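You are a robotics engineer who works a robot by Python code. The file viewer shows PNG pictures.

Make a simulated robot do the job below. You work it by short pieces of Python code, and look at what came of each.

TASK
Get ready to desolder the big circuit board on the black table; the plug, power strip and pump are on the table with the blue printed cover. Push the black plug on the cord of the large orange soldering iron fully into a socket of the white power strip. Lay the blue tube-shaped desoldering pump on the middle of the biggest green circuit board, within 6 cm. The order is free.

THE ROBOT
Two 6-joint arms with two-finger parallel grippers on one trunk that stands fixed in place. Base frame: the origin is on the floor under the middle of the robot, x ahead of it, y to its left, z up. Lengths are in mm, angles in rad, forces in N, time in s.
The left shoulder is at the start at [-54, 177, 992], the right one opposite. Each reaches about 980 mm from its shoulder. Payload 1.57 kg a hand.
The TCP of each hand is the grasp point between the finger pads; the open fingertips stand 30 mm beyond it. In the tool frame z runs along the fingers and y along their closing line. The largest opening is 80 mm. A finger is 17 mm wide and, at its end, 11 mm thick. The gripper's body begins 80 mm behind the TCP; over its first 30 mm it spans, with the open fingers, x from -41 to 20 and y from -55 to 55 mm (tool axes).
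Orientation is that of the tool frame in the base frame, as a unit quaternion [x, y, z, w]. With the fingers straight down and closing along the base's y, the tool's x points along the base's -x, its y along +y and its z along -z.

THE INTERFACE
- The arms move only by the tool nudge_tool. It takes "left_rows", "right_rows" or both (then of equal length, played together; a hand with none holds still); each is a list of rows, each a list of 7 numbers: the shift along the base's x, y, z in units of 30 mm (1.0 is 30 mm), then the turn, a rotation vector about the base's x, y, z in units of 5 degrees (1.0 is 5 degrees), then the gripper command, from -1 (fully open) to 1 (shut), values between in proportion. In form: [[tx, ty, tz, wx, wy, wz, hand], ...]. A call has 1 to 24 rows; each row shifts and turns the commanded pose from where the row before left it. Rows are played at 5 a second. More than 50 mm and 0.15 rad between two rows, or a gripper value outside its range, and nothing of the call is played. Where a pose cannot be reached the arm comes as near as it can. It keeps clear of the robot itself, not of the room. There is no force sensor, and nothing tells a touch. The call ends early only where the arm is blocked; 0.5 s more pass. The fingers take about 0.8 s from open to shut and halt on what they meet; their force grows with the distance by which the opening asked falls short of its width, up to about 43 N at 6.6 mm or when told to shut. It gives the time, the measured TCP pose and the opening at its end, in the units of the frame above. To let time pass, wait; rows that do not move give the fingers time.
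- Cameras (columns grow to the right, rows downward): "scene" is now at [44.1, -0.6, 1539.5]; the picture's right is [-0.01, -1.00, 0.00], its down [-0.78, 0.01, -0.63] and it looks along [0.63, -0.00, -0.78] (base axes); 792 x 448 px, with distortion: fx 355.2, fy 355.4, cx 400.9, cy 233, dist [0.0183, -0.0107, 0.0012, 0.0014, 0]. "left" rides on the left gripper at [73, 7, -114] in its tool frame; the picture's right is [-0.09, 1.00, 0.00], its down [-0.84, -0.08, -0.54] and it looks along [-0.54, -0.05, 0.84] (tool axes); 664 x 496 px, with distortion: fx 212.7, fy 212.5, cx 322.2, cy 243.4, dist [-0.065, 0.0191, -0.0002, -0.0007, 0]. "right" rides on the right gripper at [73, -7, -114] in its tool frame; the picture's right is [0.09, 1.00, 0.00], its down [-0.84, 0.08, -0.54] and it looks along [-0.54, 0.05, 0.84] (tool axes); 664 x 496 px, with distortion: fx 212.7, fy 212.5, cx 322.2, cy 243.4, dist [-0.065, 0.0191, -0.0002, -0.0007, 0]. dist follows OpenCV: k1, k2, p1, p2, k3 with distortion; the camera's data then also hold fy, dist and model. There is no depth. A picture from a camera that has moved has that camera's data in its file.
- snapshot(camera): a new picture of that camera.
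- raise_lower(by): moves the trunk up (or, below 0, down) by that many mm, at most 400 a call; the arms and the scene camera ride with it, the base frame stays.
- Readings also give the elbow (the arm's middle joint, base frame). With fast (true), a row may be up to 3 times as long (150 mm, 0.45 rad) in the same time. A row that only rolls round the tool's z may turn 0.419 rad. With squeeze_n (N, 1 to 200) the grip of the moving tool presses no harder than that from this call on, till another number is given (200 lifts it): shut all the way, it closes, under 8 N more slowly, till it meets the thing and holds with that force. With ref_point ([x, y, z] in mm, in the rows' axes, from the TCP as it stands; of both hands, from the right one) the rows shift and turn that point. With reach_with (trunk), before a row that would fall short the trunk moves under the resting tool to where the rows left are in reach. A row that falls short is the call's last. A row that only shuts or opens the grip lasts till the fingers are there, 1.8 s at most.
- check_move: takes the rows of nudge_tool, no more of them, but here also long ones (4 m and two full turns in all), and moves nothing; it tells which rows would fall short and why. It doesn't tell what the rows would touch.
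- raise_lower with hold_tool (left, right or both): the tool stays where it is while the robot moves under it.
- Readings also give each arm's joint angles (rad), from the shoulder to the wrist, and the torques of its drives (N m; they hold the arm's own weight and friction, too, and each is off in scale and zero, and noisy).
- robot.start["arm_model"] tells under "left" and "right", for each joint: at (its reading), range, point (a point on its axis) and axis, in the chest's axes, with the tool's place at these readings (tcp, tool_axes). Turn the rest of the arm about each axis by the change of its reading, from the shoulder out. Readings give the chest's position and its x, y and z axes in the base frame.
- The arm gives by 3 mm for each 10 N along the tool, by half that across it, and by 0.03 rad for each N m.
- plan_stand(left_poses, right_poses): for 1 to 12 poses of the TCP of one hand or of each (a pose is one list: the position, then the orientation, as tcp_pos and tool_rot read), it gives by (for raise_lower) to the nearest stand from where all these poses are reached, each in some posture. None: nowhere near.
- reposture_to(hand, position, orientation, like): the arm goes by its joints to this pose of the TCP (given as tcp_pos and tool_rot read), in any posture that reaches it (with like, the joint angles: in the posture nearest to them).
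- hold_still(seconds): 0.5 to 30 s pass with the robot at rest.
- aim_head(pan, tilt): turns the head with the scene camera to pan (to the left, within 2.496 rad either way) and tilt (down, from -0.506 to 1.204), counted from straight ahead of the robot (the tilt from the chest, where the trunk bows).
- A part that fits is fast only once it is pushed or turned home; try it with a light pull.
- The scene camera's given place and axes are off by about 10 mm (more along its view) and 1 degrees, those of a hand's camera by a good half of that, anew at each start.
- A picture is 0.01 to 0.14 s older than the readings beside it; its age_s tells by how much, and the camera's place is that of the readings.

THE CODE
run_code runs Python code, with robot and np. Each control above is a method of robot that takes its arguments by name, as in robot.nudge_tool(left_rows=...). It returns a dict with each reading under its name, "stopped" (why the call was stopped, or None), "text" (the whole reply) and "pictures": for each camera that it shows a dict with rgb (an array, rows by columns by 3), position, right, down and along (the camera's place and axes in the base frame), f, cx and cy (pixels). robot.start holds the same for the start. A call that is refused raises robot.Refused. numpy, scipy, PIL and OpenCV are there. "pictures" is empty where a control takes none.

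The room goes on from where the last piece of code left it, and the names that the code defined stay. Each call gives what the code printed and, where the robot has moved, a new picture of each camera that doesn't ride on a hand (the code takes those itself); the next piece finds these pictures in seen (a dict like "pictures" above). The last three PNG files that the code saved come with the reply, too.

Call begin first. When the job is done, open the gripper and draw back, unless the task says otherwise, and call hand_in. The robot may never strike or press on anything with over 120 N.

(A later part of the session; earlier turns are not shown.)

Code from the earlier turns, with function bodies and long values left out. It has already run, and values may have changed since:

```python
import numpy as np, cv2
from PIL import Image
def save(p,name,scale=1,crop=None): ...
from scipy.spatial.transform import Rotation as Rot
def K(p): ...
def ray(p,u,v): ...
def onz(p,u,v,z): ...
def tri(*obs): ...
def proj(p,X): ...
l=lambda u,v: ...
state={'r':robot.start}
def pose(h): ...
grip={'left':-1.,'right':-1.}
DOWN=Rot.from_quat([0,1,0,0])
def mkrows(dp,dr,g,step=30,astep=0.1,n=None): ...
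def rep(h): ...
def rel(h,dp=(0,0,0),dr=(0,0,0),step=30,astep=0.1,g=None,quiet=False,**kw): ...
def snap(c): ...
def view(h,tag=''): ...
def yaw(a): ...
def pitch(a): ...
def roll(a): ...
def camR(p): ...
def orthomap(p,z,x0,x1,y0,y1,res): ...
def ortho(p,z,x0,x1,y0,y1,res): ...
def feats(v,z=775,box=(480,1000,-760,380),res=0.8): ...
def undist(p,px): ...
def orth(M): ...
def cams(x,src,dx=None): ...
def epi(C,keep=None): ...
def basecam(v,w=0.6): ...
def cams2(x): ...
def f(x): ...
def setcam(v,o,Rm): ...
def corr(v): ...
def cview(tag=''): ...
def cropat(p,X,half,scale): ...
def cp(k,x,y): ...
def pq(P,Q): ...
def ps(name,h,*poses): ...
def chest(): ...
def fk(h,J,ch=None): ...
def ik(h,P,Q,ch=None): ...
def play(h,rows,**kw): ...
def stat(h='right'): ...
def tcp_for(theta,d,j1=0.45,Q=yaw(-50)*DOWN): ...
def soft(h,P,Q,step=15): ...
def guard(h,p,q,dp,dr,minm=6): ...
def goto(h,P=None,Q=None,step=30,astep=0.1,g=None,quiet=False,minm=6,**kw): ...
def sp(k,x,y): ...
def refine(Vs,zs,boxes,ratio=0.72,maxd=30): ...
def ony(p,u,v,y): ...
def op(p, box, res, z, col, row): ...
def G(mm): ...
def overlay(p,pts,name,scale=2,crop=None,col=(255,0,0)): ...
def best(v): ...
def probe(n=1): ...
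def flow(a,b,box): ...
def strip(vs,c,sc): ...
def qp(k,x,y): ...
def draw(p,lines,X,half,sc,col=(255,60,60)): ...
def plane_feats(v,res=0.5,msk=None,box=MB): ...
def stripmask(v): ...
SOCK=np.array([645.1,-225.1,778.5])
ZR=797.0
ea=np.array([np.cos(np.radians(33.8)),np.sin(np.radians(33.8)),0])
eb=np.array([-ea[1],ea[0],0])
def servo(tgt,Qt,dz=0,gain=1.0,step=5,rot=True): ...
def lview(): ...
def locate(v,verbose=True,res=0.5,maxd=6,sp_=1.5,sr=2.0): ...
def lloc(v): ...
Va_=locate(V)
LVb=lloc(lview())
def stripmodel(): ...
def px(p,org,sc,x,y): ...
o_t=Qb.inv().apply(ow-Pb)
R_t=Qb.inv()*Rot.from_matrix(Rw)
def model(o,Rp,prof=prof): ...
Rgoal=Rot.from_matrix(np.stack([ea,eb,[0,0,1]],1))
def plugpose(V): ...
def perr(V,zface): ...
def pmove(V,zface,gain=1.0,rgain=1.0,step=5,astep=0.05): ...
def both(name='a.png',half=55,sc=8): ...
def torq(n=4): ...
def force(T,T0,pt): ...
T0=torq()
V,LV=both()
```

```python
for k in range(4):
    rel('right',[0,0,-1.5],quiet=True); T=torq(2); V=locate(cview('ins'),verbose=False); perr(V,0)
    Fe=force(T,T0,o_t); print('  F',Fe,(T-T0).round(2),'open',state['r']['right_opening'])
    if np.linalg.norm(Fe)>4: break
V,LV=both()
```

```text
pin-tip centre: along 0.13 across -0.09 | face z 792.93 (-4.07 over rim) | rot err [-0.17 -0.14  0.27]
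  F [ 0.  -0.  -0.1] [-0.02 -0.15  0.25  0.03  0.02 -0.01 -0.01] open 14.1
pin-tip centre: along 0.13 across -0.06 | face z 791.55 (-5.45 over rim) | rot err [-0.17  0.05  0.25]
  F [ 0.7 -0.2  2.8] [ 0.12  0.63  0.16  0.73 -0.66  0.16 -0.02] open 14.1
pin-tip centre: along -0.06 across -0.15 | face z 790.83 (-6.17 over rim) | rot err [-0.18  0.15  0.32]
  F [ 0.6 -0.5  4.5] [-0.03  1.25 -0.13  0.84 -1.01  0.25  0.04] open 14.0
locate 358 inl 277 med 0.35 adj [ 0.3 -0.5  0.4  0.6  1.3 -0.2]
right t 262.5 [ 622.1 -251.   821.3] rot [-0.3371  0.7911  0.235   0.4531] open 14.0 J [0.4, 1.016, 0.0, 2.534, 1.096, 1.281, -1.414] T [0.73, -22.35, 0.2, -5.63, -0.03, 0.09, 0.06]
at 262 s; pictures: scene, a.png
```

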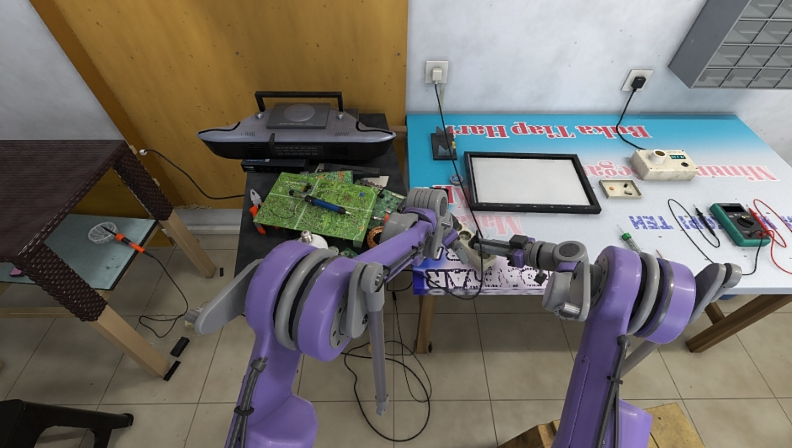

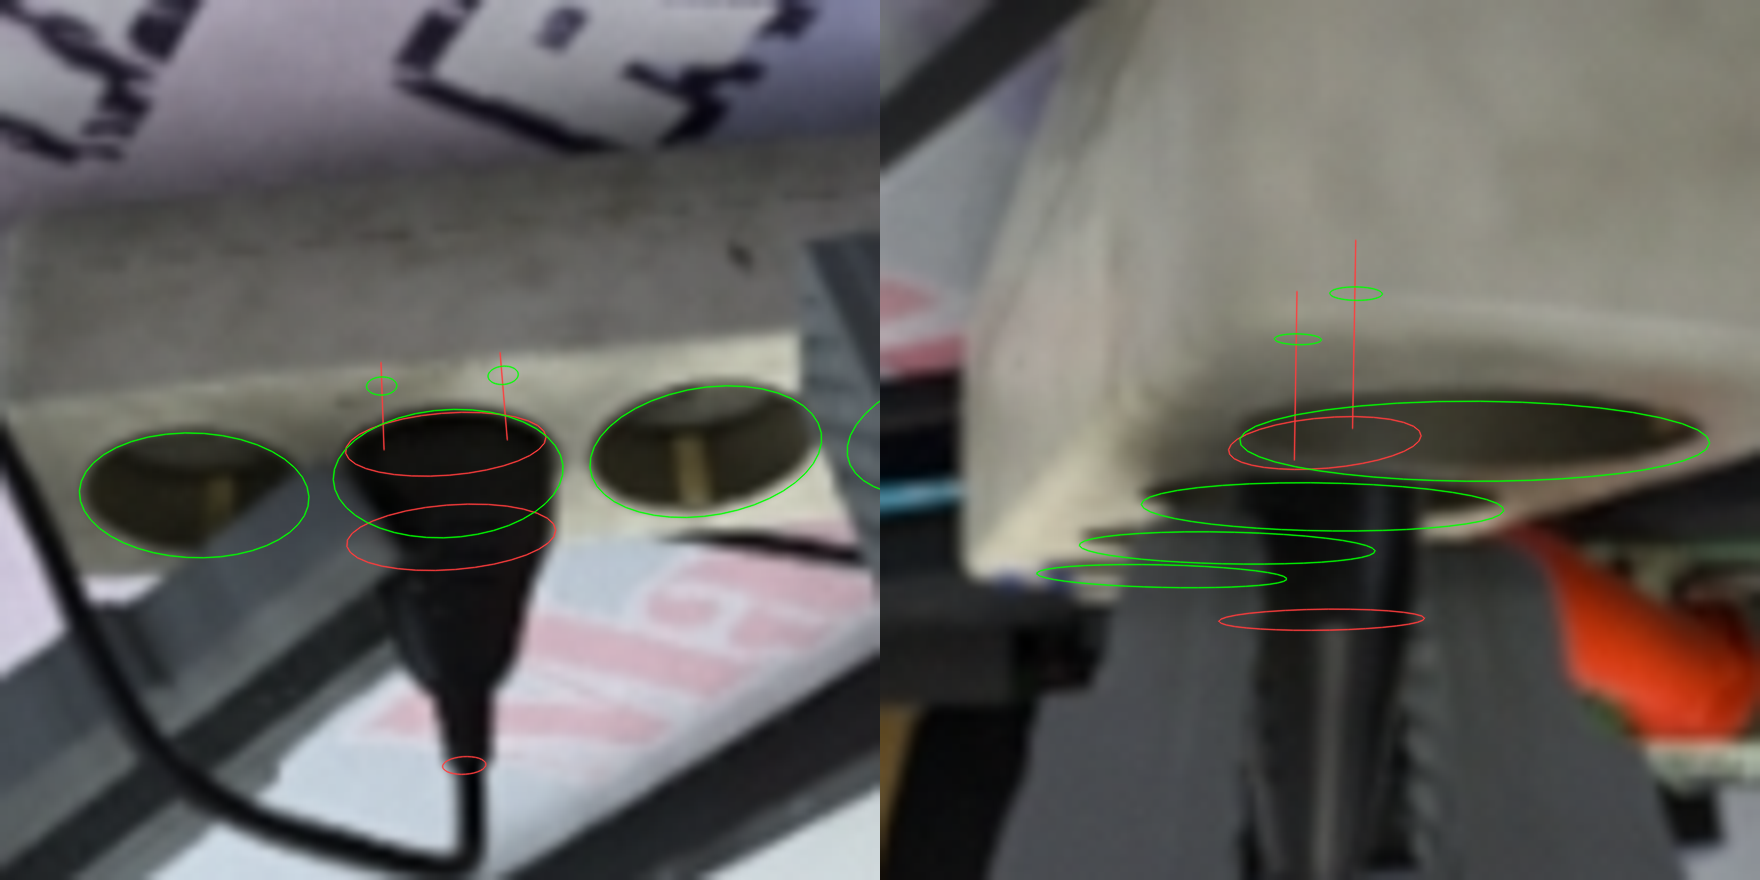

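```python
LVp,Vp=LV,V
rel('right',[0,0,-1.5],quiet=True); T=torq(2); V,LV=both(); perr(V,0)
Fe=force(T,T0,o_t); print('  F',Fe,(T-T0).round(2),'open',state['r']['right_opening'])
ow,Rw=plugpose(V)
def lbox(X,hw=8,hh=6):
    u,v=proj(LVb,X)[0]; return (int(u-hw),int(v-hh),int(u+hw),int(v+hh))
print('left: relief',flow(LVp,LV,lbox(ow+Rw@[0,0,45])),'finger',flow(LVp,LV,lbox(ow+Rw@[-40,8,30],10,10)))
```

```text
locate 323 inl 246 med 0.38 adj [ 0.5 -0.5 -0.2  0.4  1.3  1.1]
right t 264.4 [ 621.2 -250.6  822.6] rot [-0.336  0.791  0.235  0.454] open 14.0 J [0.4, 1.018, 0.0, 2.538, 1.1, 1.281, -1.414] T [0.54, -21.7, 0.08, -5.32, -0.35, 0.21, 0.04]
pin-tip centre: along -0.21 across -0.11 | face z 790.31 (-6.69 over rim) | rot err [-0.19  0.31  0.33]
  F [ 0.6 -0.6  5.8] [-0.15  1.54  0.1   1.25 -1.29  0.31  0.04] open 14.0
left: relief [-0.36 -0.39] finger [-0.31 -0.27]
at 264 s; pictures: scene, a.png
```

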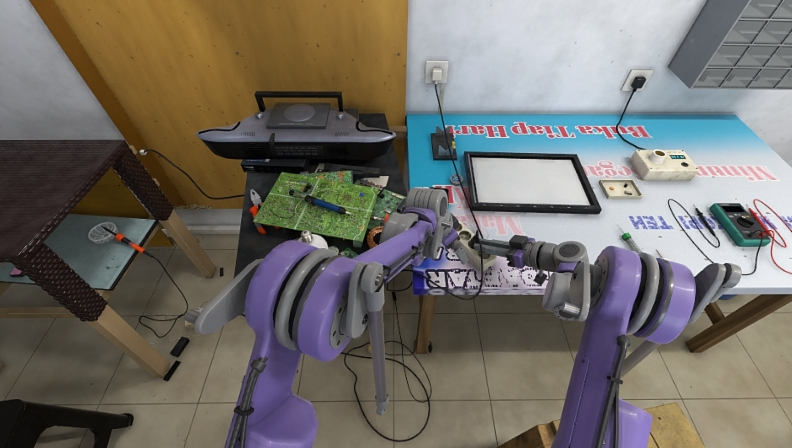

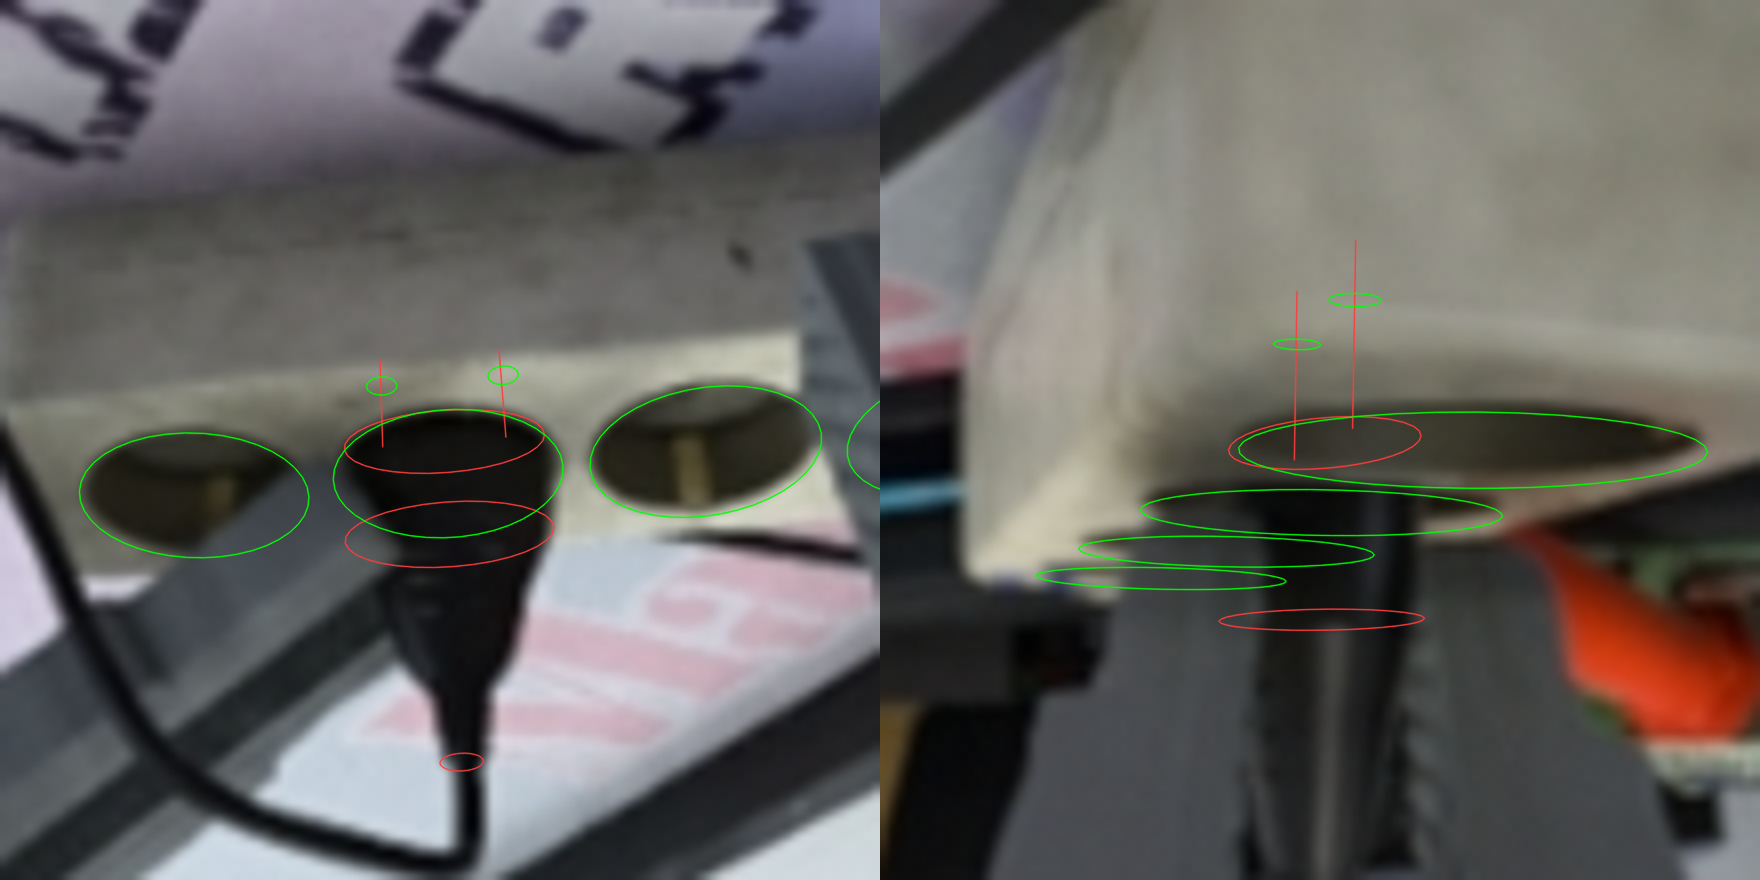

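```python
for k in range(3):
    LVp=LV
    rel('right',[0,0,-1.5],quiet=True); T=torq(2); V,LV=both(); perr(V,0)
    Fe=force(T,T0,o_t); print('  F',Fe,(T-T0).round(2),'open',state['r']['right_opening'])
    ow,Rw=plugpose(V)
    print('  left: relief',flow(LVp,LV,lbox(ow+Rw@[0,0,45])),'finger',flow(LVp,LV,lbox(ow+Rw@[-40,8,30],10,10)),'strip',flow(LVp,LV,lbox(np.r_[(SOCK+39*ea)[:2],ZR],16,10)))
    if np.linalg.norm(Fe)>11 or ow[2]<ZR-8.3: break
```

```text
locate 373 inl 297 med 0.35 adj [0.4 0.3 0.4 1.4 2.6 2.1]
right t 266.3 [ 622.1 -251.8  819.7] rot [-0.336  0.792  0.234  0.453] open 14.0 J [0.4, 1.023, 0.0, 2.536, 1.096, 1.285, -1.412] T [0.52, -21.57, -0.26, -5.61, 0.01, -0.13, 0.0]
pin-tip centre: along -0.15 across -0.20 | face z 788.39 (-8.61 over rim) | rot err [-0.29  0.09  0.24]
  F [-0.9  0.6  4.6] [-0.09  1.57 -0.    0.62 -0.91 -0.15  0.  ] open 14.0
  left: relief [ 0.17 -1.42] finger [-0.38 -0.94] strip [ 0.02 -0.07]
at 266 s; pictures: scene, a.png
```

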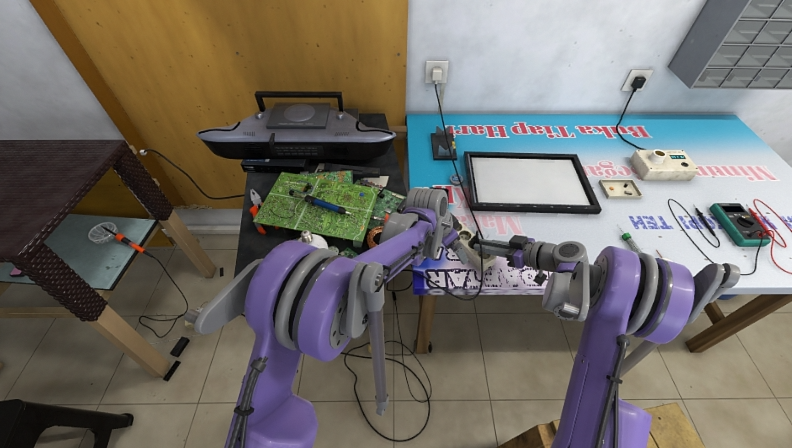

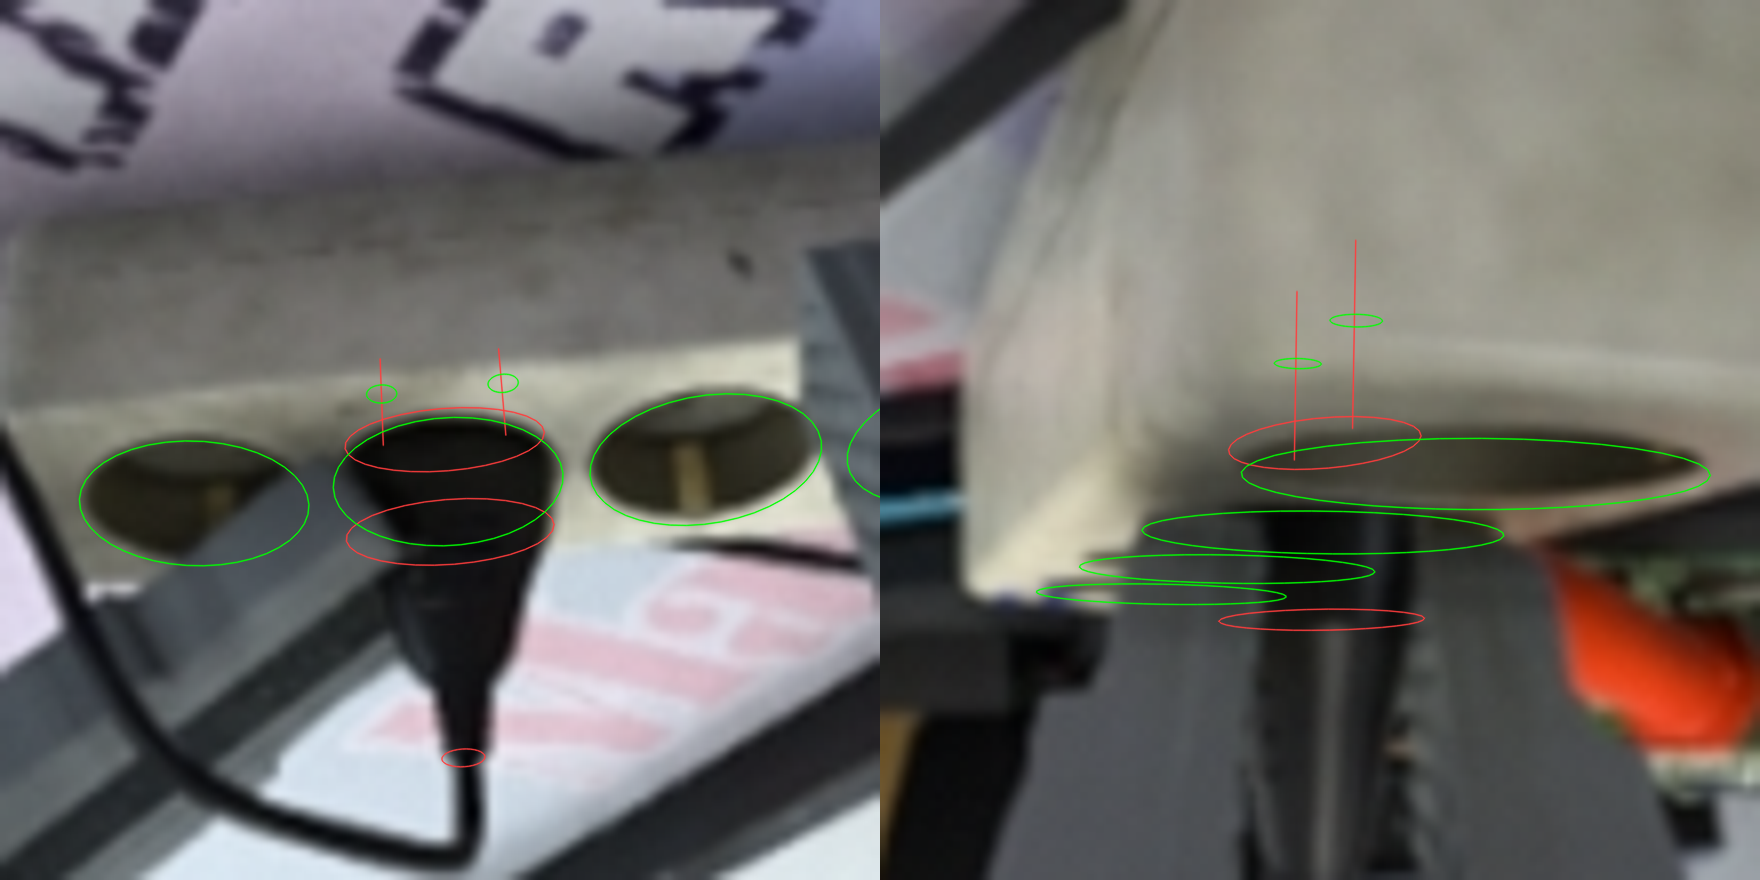

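```python
LVp=LV
rel('right',[0,0,2.6],quiet=True); T=torq(2); print('F',force(T,T0,o_t))
V,LV=both(); perr(V,0); OW,RW=plugpose(V)
print('relief',flow(LVp,LV,lbox(OW+RW@[0,0,45]))); LVheld=LV
rel('right',g=G(24))
state['r']=robot.hold_still(seconds=1.0)
def show(OW,RW,name='a.png',half=55,sc=8):
    V=locate(cview('ins'),verbose=False); LVn=setcam(lview(),LVb['position'],camR(LVb))
    m=model(OW,RW); m=[m[0],m[2],m[4],m[-3]]
    def d2(p):
        im,(u0,v0)=cropat(p,np.r_[SOCK[:2],808],half,sc); im=im.copy()
        for ls,col in ((m,(255,60,60)),(stripmodel()[:3],(0,255,0))):
            for l in ls:
                q=((proj(p,l)-[u0,v0]+.5)*sc-.5)*16; cv2.polylines(im,[q.round().astype(np.int32)],False,col,1,cv2.LINE_AA,4)
        return im
    Image.fromarray(np.hstack([d2(LVn),d2(V)])).save(name); rep('right')
    return V,LVn
V,LV=show(OW,RW)
print('relief',flow(LVheld,LV,lbox(OW+RW@[0,0,45])))
```

```text
F [-0.6  0.2 -0.4]
locate 368 inl 299 med 0.33 adj [-0.1 -0.5 -0.4  1.7  1.1  1.6]
right t 268.7 [ 623.  -250.6  820.7] rot [-0.337  0.793  0.233  0.451] open 14.0 J [0.398, 1.019, 0.0, 2.532, 1.091, 1.283, -1.41] T [0.49, -23.24, -0.15, -6.21, 1.01, -0.16, 0.05]
pin-tip centre: along 0.47 across -0.80 | face z 788.39 (-8.61 over rim) | rot err [-0.17 -0.13  0.24]
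relief [0.61 0.17]
right t 269.2 [ 623.  -250.5  820.8] rot [-0.337  0.793  0.233  0.451] open 23.8 J [0.398, 1.019, 0.0, 2.532, 1.091, 1.283, -1.41] T [1.06, -23.09, -0.16, -6.21, 0.85, -0.16, -0.04]
right t 270.8 [ 623.  -250.5  820.7] rot [-0.337  0.793  0.233  0.451] open 23.8 J [0.398, 1.019, 0.0, 2.532, 1.091, 1.283, -1.41] T [0.55, -23.44, -0.5, -6.16, 0.91, -0.08, 0.07]
relief [0.07 0.53]
at 271 s; pictures: scene, a.png
```

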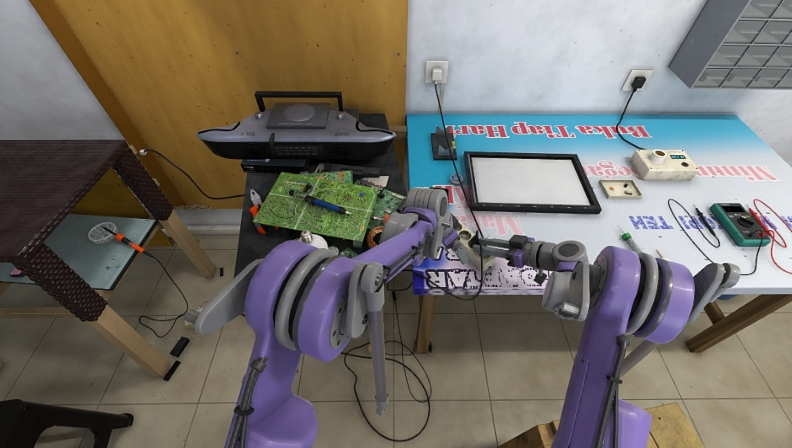

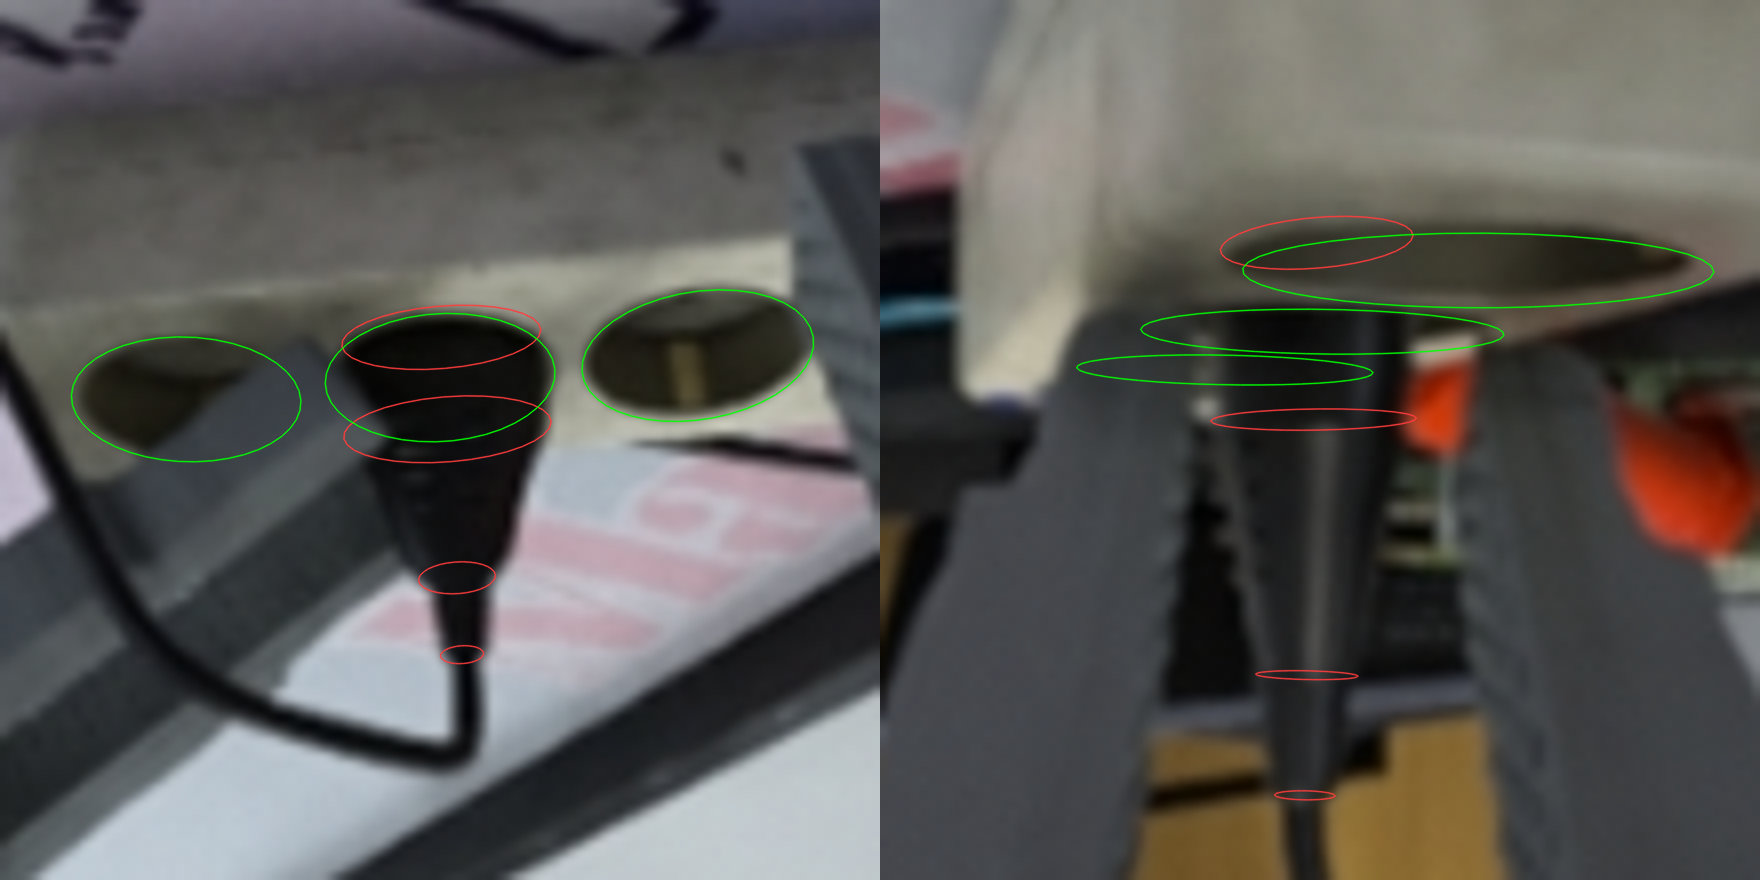

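```python
rel('right',[0,0,4],quiet=True)
rel('right',g=G(34),quiet=True)
rel('right',[0,0,8],step=4,quiet=True)
Q6=yaw(33.8)*pitch(-45)*DOWN
C2t=np.r_[(SOCK-1.0*ea-0.3*eb)[:2],788.4+21.5]
tgt6=C2t-Q6.apply([8.5,0,30]); print(tgt6,ik('right',tgt6,Q6))
V=locate(cview('ins')); Pb,Qb=best(V)
# turn about the fingertip, then slide forward
ref=Qb.apply([0,0,30]); tip_now=Pb+ref; tip_goal=tgt6+Q6.apply([0,0,30]); print(((tip_goal-tip_now)@np.stack([ea,eb,[0,0,1]],1)).round(1))
play('right',mkrows(tip_goal-tip_now,(Q6*Qb.inv()).as_rotvec(),grip['right'],n=10),ref_point=[float(x) for x in ref])
V,LV=show(OW,RW); Pb,Qb=best(V); print('err',((tgt6-Pb)@np.stack([ea,eb,[0,0,1]],1)).round(2),np.degrees((Q6*Qb.inv()).as_rotvec()).round(2))
```

```text
[ 631.80261702 -234.3628396   837.12361108] (array([ 0.269,  0.817,  0.   ,  2.479,  0.692,  1.035, -1.073]), np.float64(214.5))
locate 330 inl 262 med 0.33 adj [ 0.2 -0.5  0.3  1.3  2.1  0.8]
[13.   1.6 -2. ]
right t 276.4 [ 631.5 -233.   837.6] rot [-0.269   0.8821  0.112   0.3701] open 33.7 J [0.267, 0.817, 0.0, 2.482, 0.698, 1.031, -1.08] T [0.62, -21.86, 0.08, -6.52, 0.68, -0.33, 0.0]
err [ 0.59 -1.22  0.24] [-0.18  0.33 -0.26]
at 276 s; pictures: scene, a.png
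```

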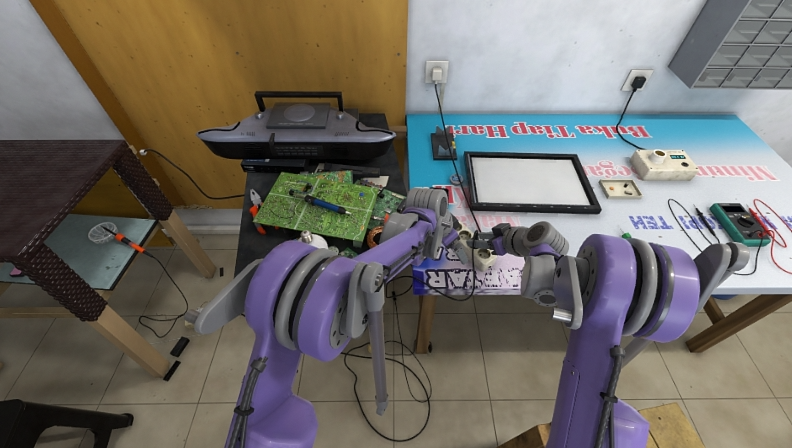

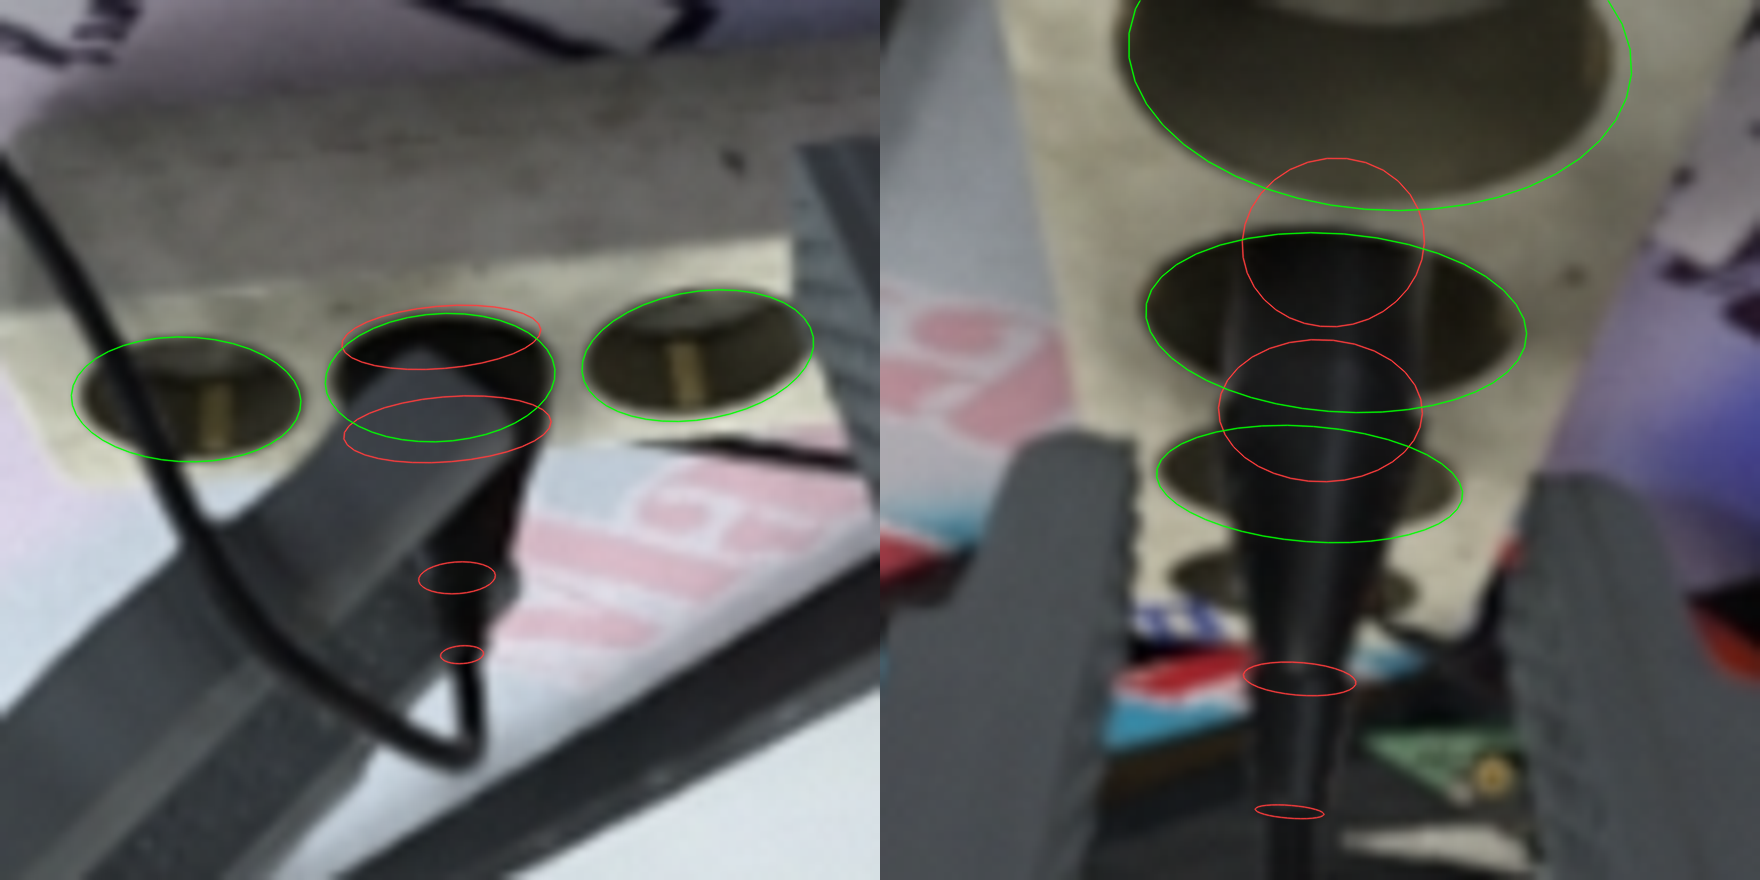

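```python
rel('right',-1.2*eb+0.4*ea,quiet=True)
T0=torq(3); V,LV0=show(OW,RW,'b.png'); Pb,Qb=best(V); print('err',((tgt6-Pb)@np.stack([ea,eb,[0,0,1]],1)).round(2))
rel('right',g=1,squeeze_n=30,quiet=True)
T=torq(2); V,LV=show(OW,RW); pt6=np.array([3,0,30.]); print('F',force(T,T0,pt6))
print('relief',flow(LV0,LV,lbox(OW+RW@[2,0,58],5,6)))
```

```text
right t 279.1 [ 632.3 -234.6  837.9] rot [-0.269   0.8821  0.112   0.3701] open 33.7 J [0.267, 0.819, 0.0, 2.478, 0.698, 1.031, -1.079] T [0.04, -21.26, -0.1, -6.75, 0.65, -0.39, 0.06]
err [-0.42 -0.3   0.12]
right t 282.9 [ 632.7 -234.5  837.9] rot [-0.2701  0.8823  0.111   0.3691] open 14.7 J [0.267, 0.819, 0.0, 2.478, 0.7, 1.031, -1.082] T [0.54, -22.19, 0.1, -6.53, 0.47, -0.21, 0.11]
F [ 1.7 -0.5 -0.3]
relief [ 1.1  -3.78]
at 283 s; pictures: scene, b.png, a.png
```

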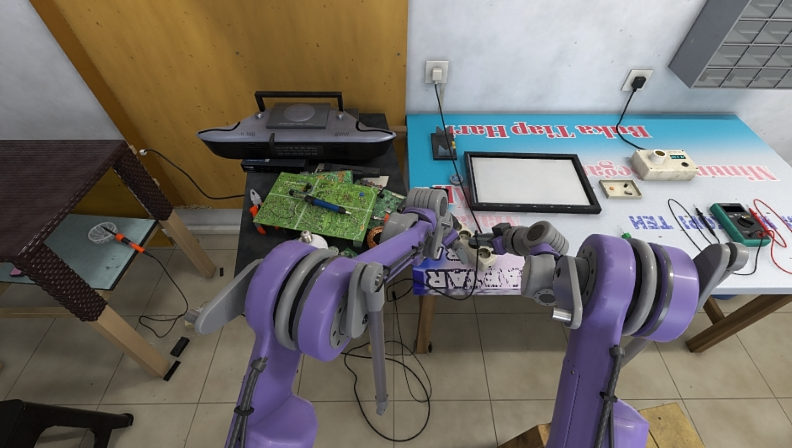

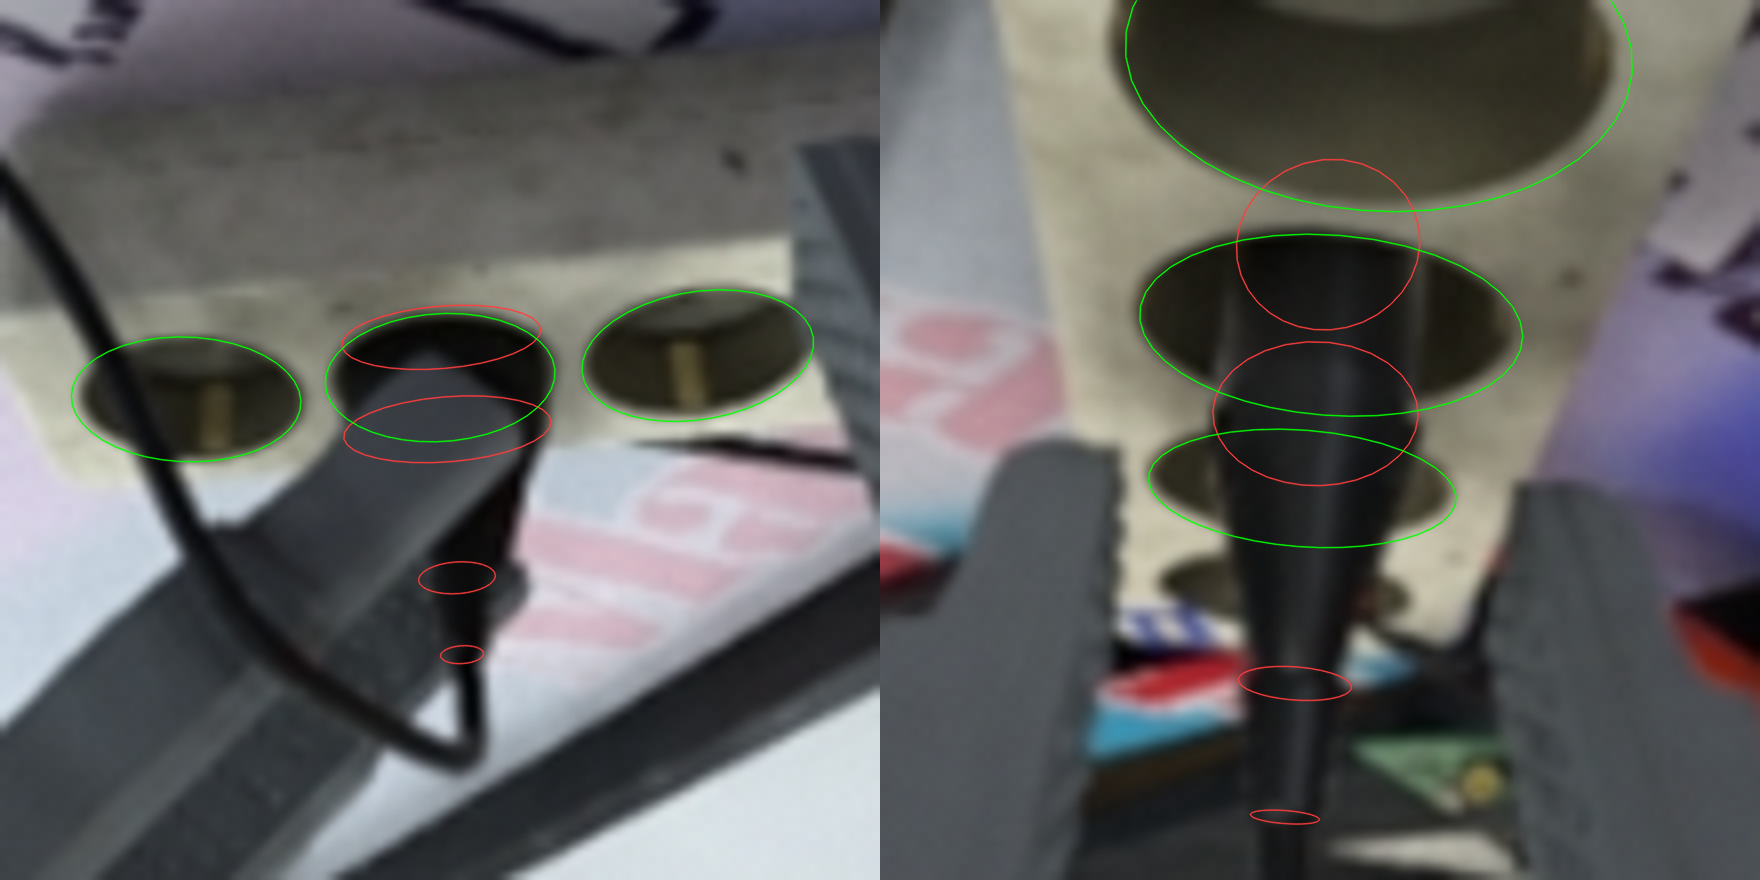

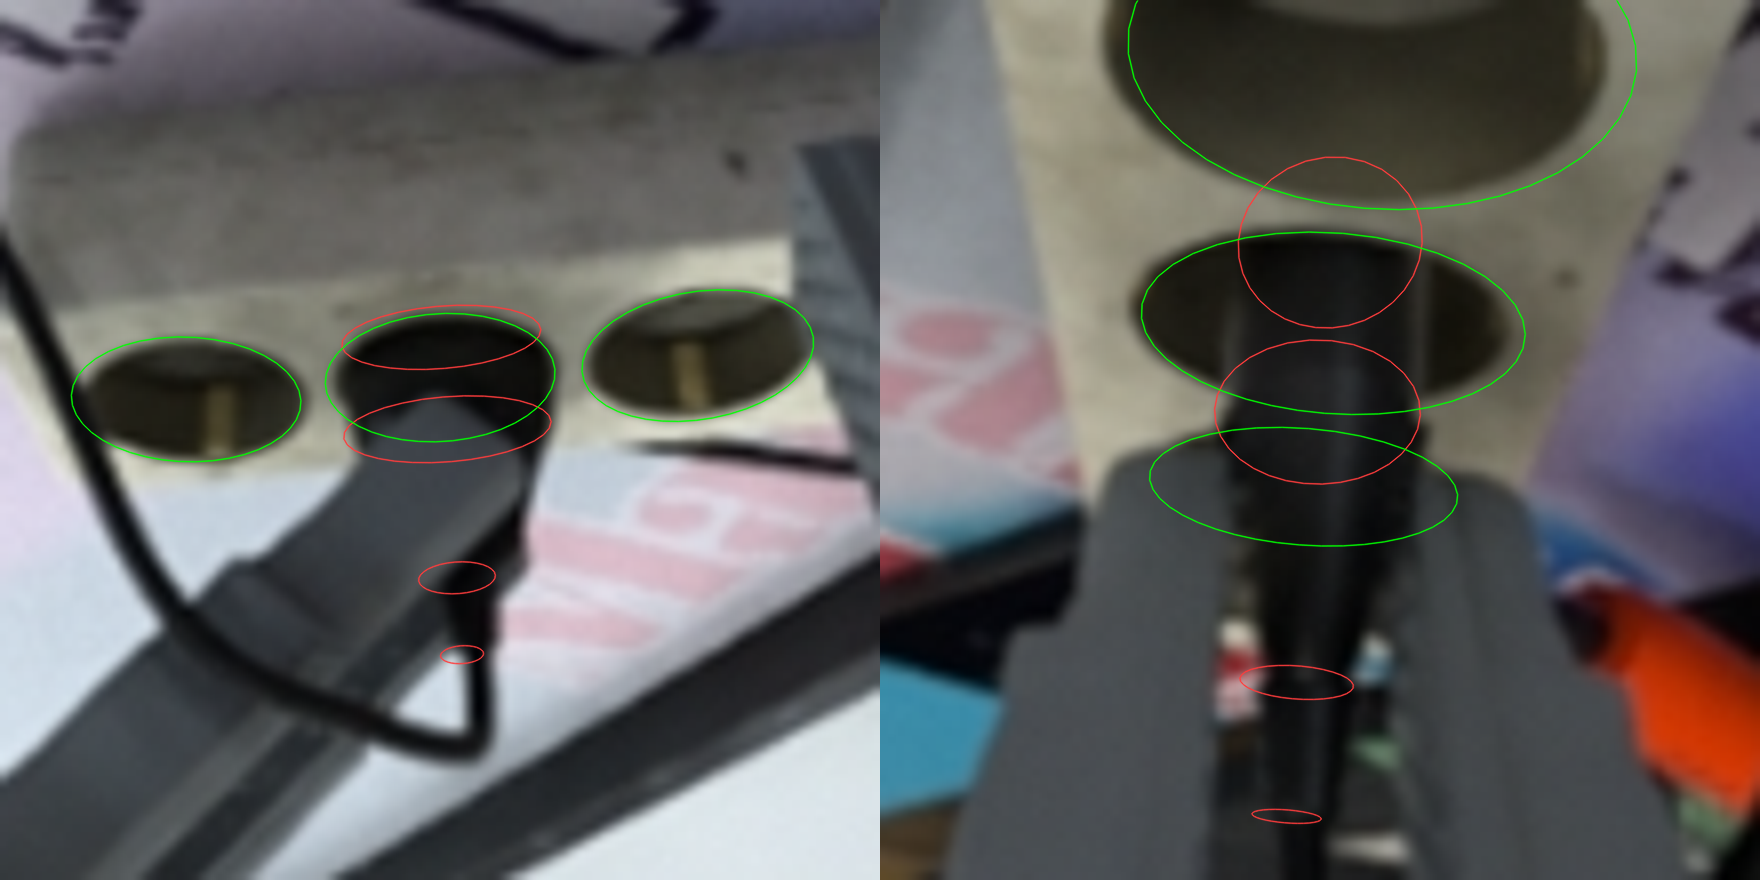

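```python
Vg=V; zg=best(V)[0][2]; log=[]
def pushstep(dz):
    global V,LV
    rel('right',[0,0,-dz],quiet=True); T=torq(2); V=locate(cview('push'),verbose=False); Pb,Qb=best(V); Fe=force(T,T0,pt6)
    c2=Pb+Qb.apply([8.5,0,30])
    print('C2 along %.2f across %.2f z %.2f'%((c2-SOCK)@ea,(c2-SOCK)@eb,c2[2]),'F',Fe,'open',state['r']['right_opening'],'rot',np.degrees((Q6*Qb.inv()).as_rotvec()).round(2))
    return Fe
for k in range(6):
    Fe=pushstep(2)
    if Fe[2]>14: break
V,LV=show(np.r_[SOCK[:2],778.5],Rgoal.as_matrix())
```

```text
C2 along -0.41 across -0.24 z 809.77 F [1.5 0.9 2.6] open 14.7 rot [-0.4   0.44 -0.34]
C2 along -0.62 across -0.23 z 807.41 F [ 0.9 -0.3  3.8] open 14.7 rot [-0.26  0.46 -0.34]
C2 along -0.58 across -0.35 z 806.93 F [-0.4  0.5  6.3] open 14.7 rot [-0.37  0.44 -0.35]
C2 along -0.94 across -0.18 z 805.94 F [-0.2 -0.  10.4] open 14.7 rot [-0.47  0.69 -0.27]
C2 along -1.02 across -0.29 z 805.42 F [ 0.1  0.1 12.8] open 14.7 rot [-0.51  0.71 -0.3 ]
C2 along -2.42 across -0.27 z 803.75 F [-2.5 -0.7 14.9] open 14.7 rot [-0.29  0.4  -0.16]
right t 295.3 [ 631.8 -234.8  831.2] rot [-0.2689  0.8818  0.112   0.3709] open 14.7 J [0.271, 0.836, 0.0, 2.494, 0.702, 1.031, -1.08] T [-1.25, -17.4, 0.14, -4.41, -0.97, 0.81, 0.06]
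at 295 s; pictures: scene, a.png
```

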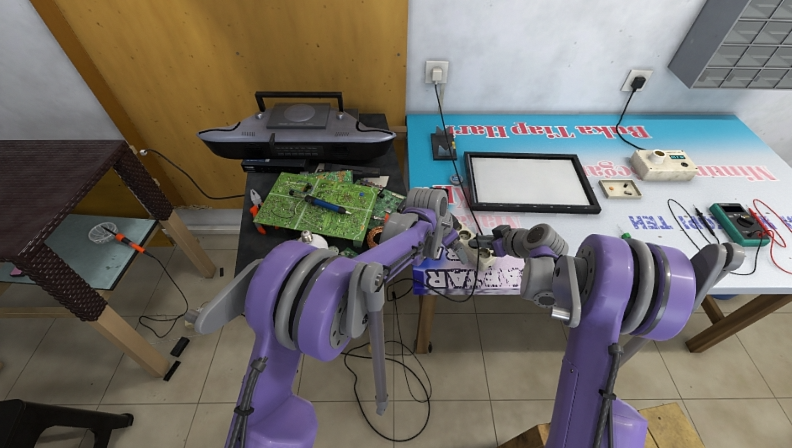

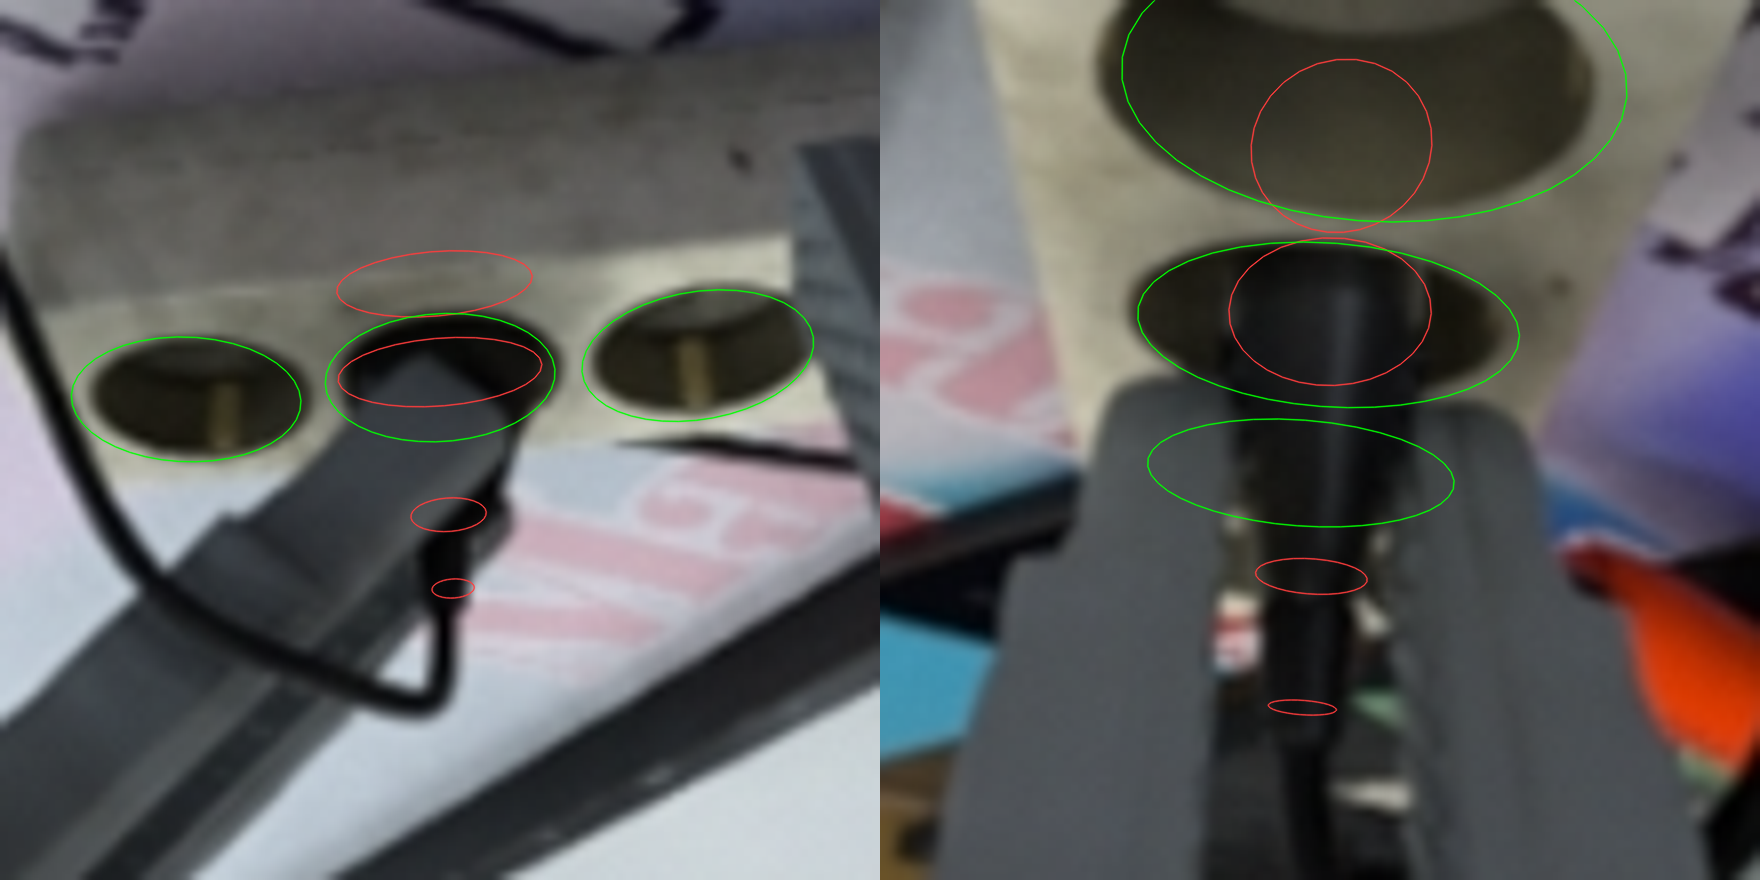

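```python
rel('right',2.0*ea,quiet=True,squeeze_n=200)
T=torq(2); print(force(T,T0,pt6))
for k in range(4):
    Fe=pushstep(2)
    if Fe[2]>24: break
V,LV=show(np.r_[SOCK[:2],778.5],Rgoal.as_matrix())
```

```text
[-2.5 -0.2 13. ]
C2 along -0.07 across -0.25 z 801.00 F [-1.9 -0.1 13.2] open 13.7 rot [-0.19  0.58 -0.01]
C2 along -0.37 across -0.34 z 800.30 F [ 0.3 -0.6 18.1] open 13.7 rot [-0.45  0.87  0.02]
C2 along -0.32 across -0.27 z 800.21 F [-1.  -1.1 21.7] open 13.6 rot [-0.46  0.93  0.06]
C2 along -0.38 across -0.25 z 800.09 F [-0.  -1.7 30.8] open 13.6 rot [-0.64  1.24  0.11]
right t 306.2 [ 632.4 -235.2  827.2] rot [-0.2669  0.8797  0.113   0.3769] open 13.6 J [0.271, 0.852, 0.0, 2.51, 0.714, 1.021, -1.086] T [-1.18, -13.57, -0.27, -1.04, -3.23, 2.42, 0.01]
at 306 s; pictures: scene, a.png
```

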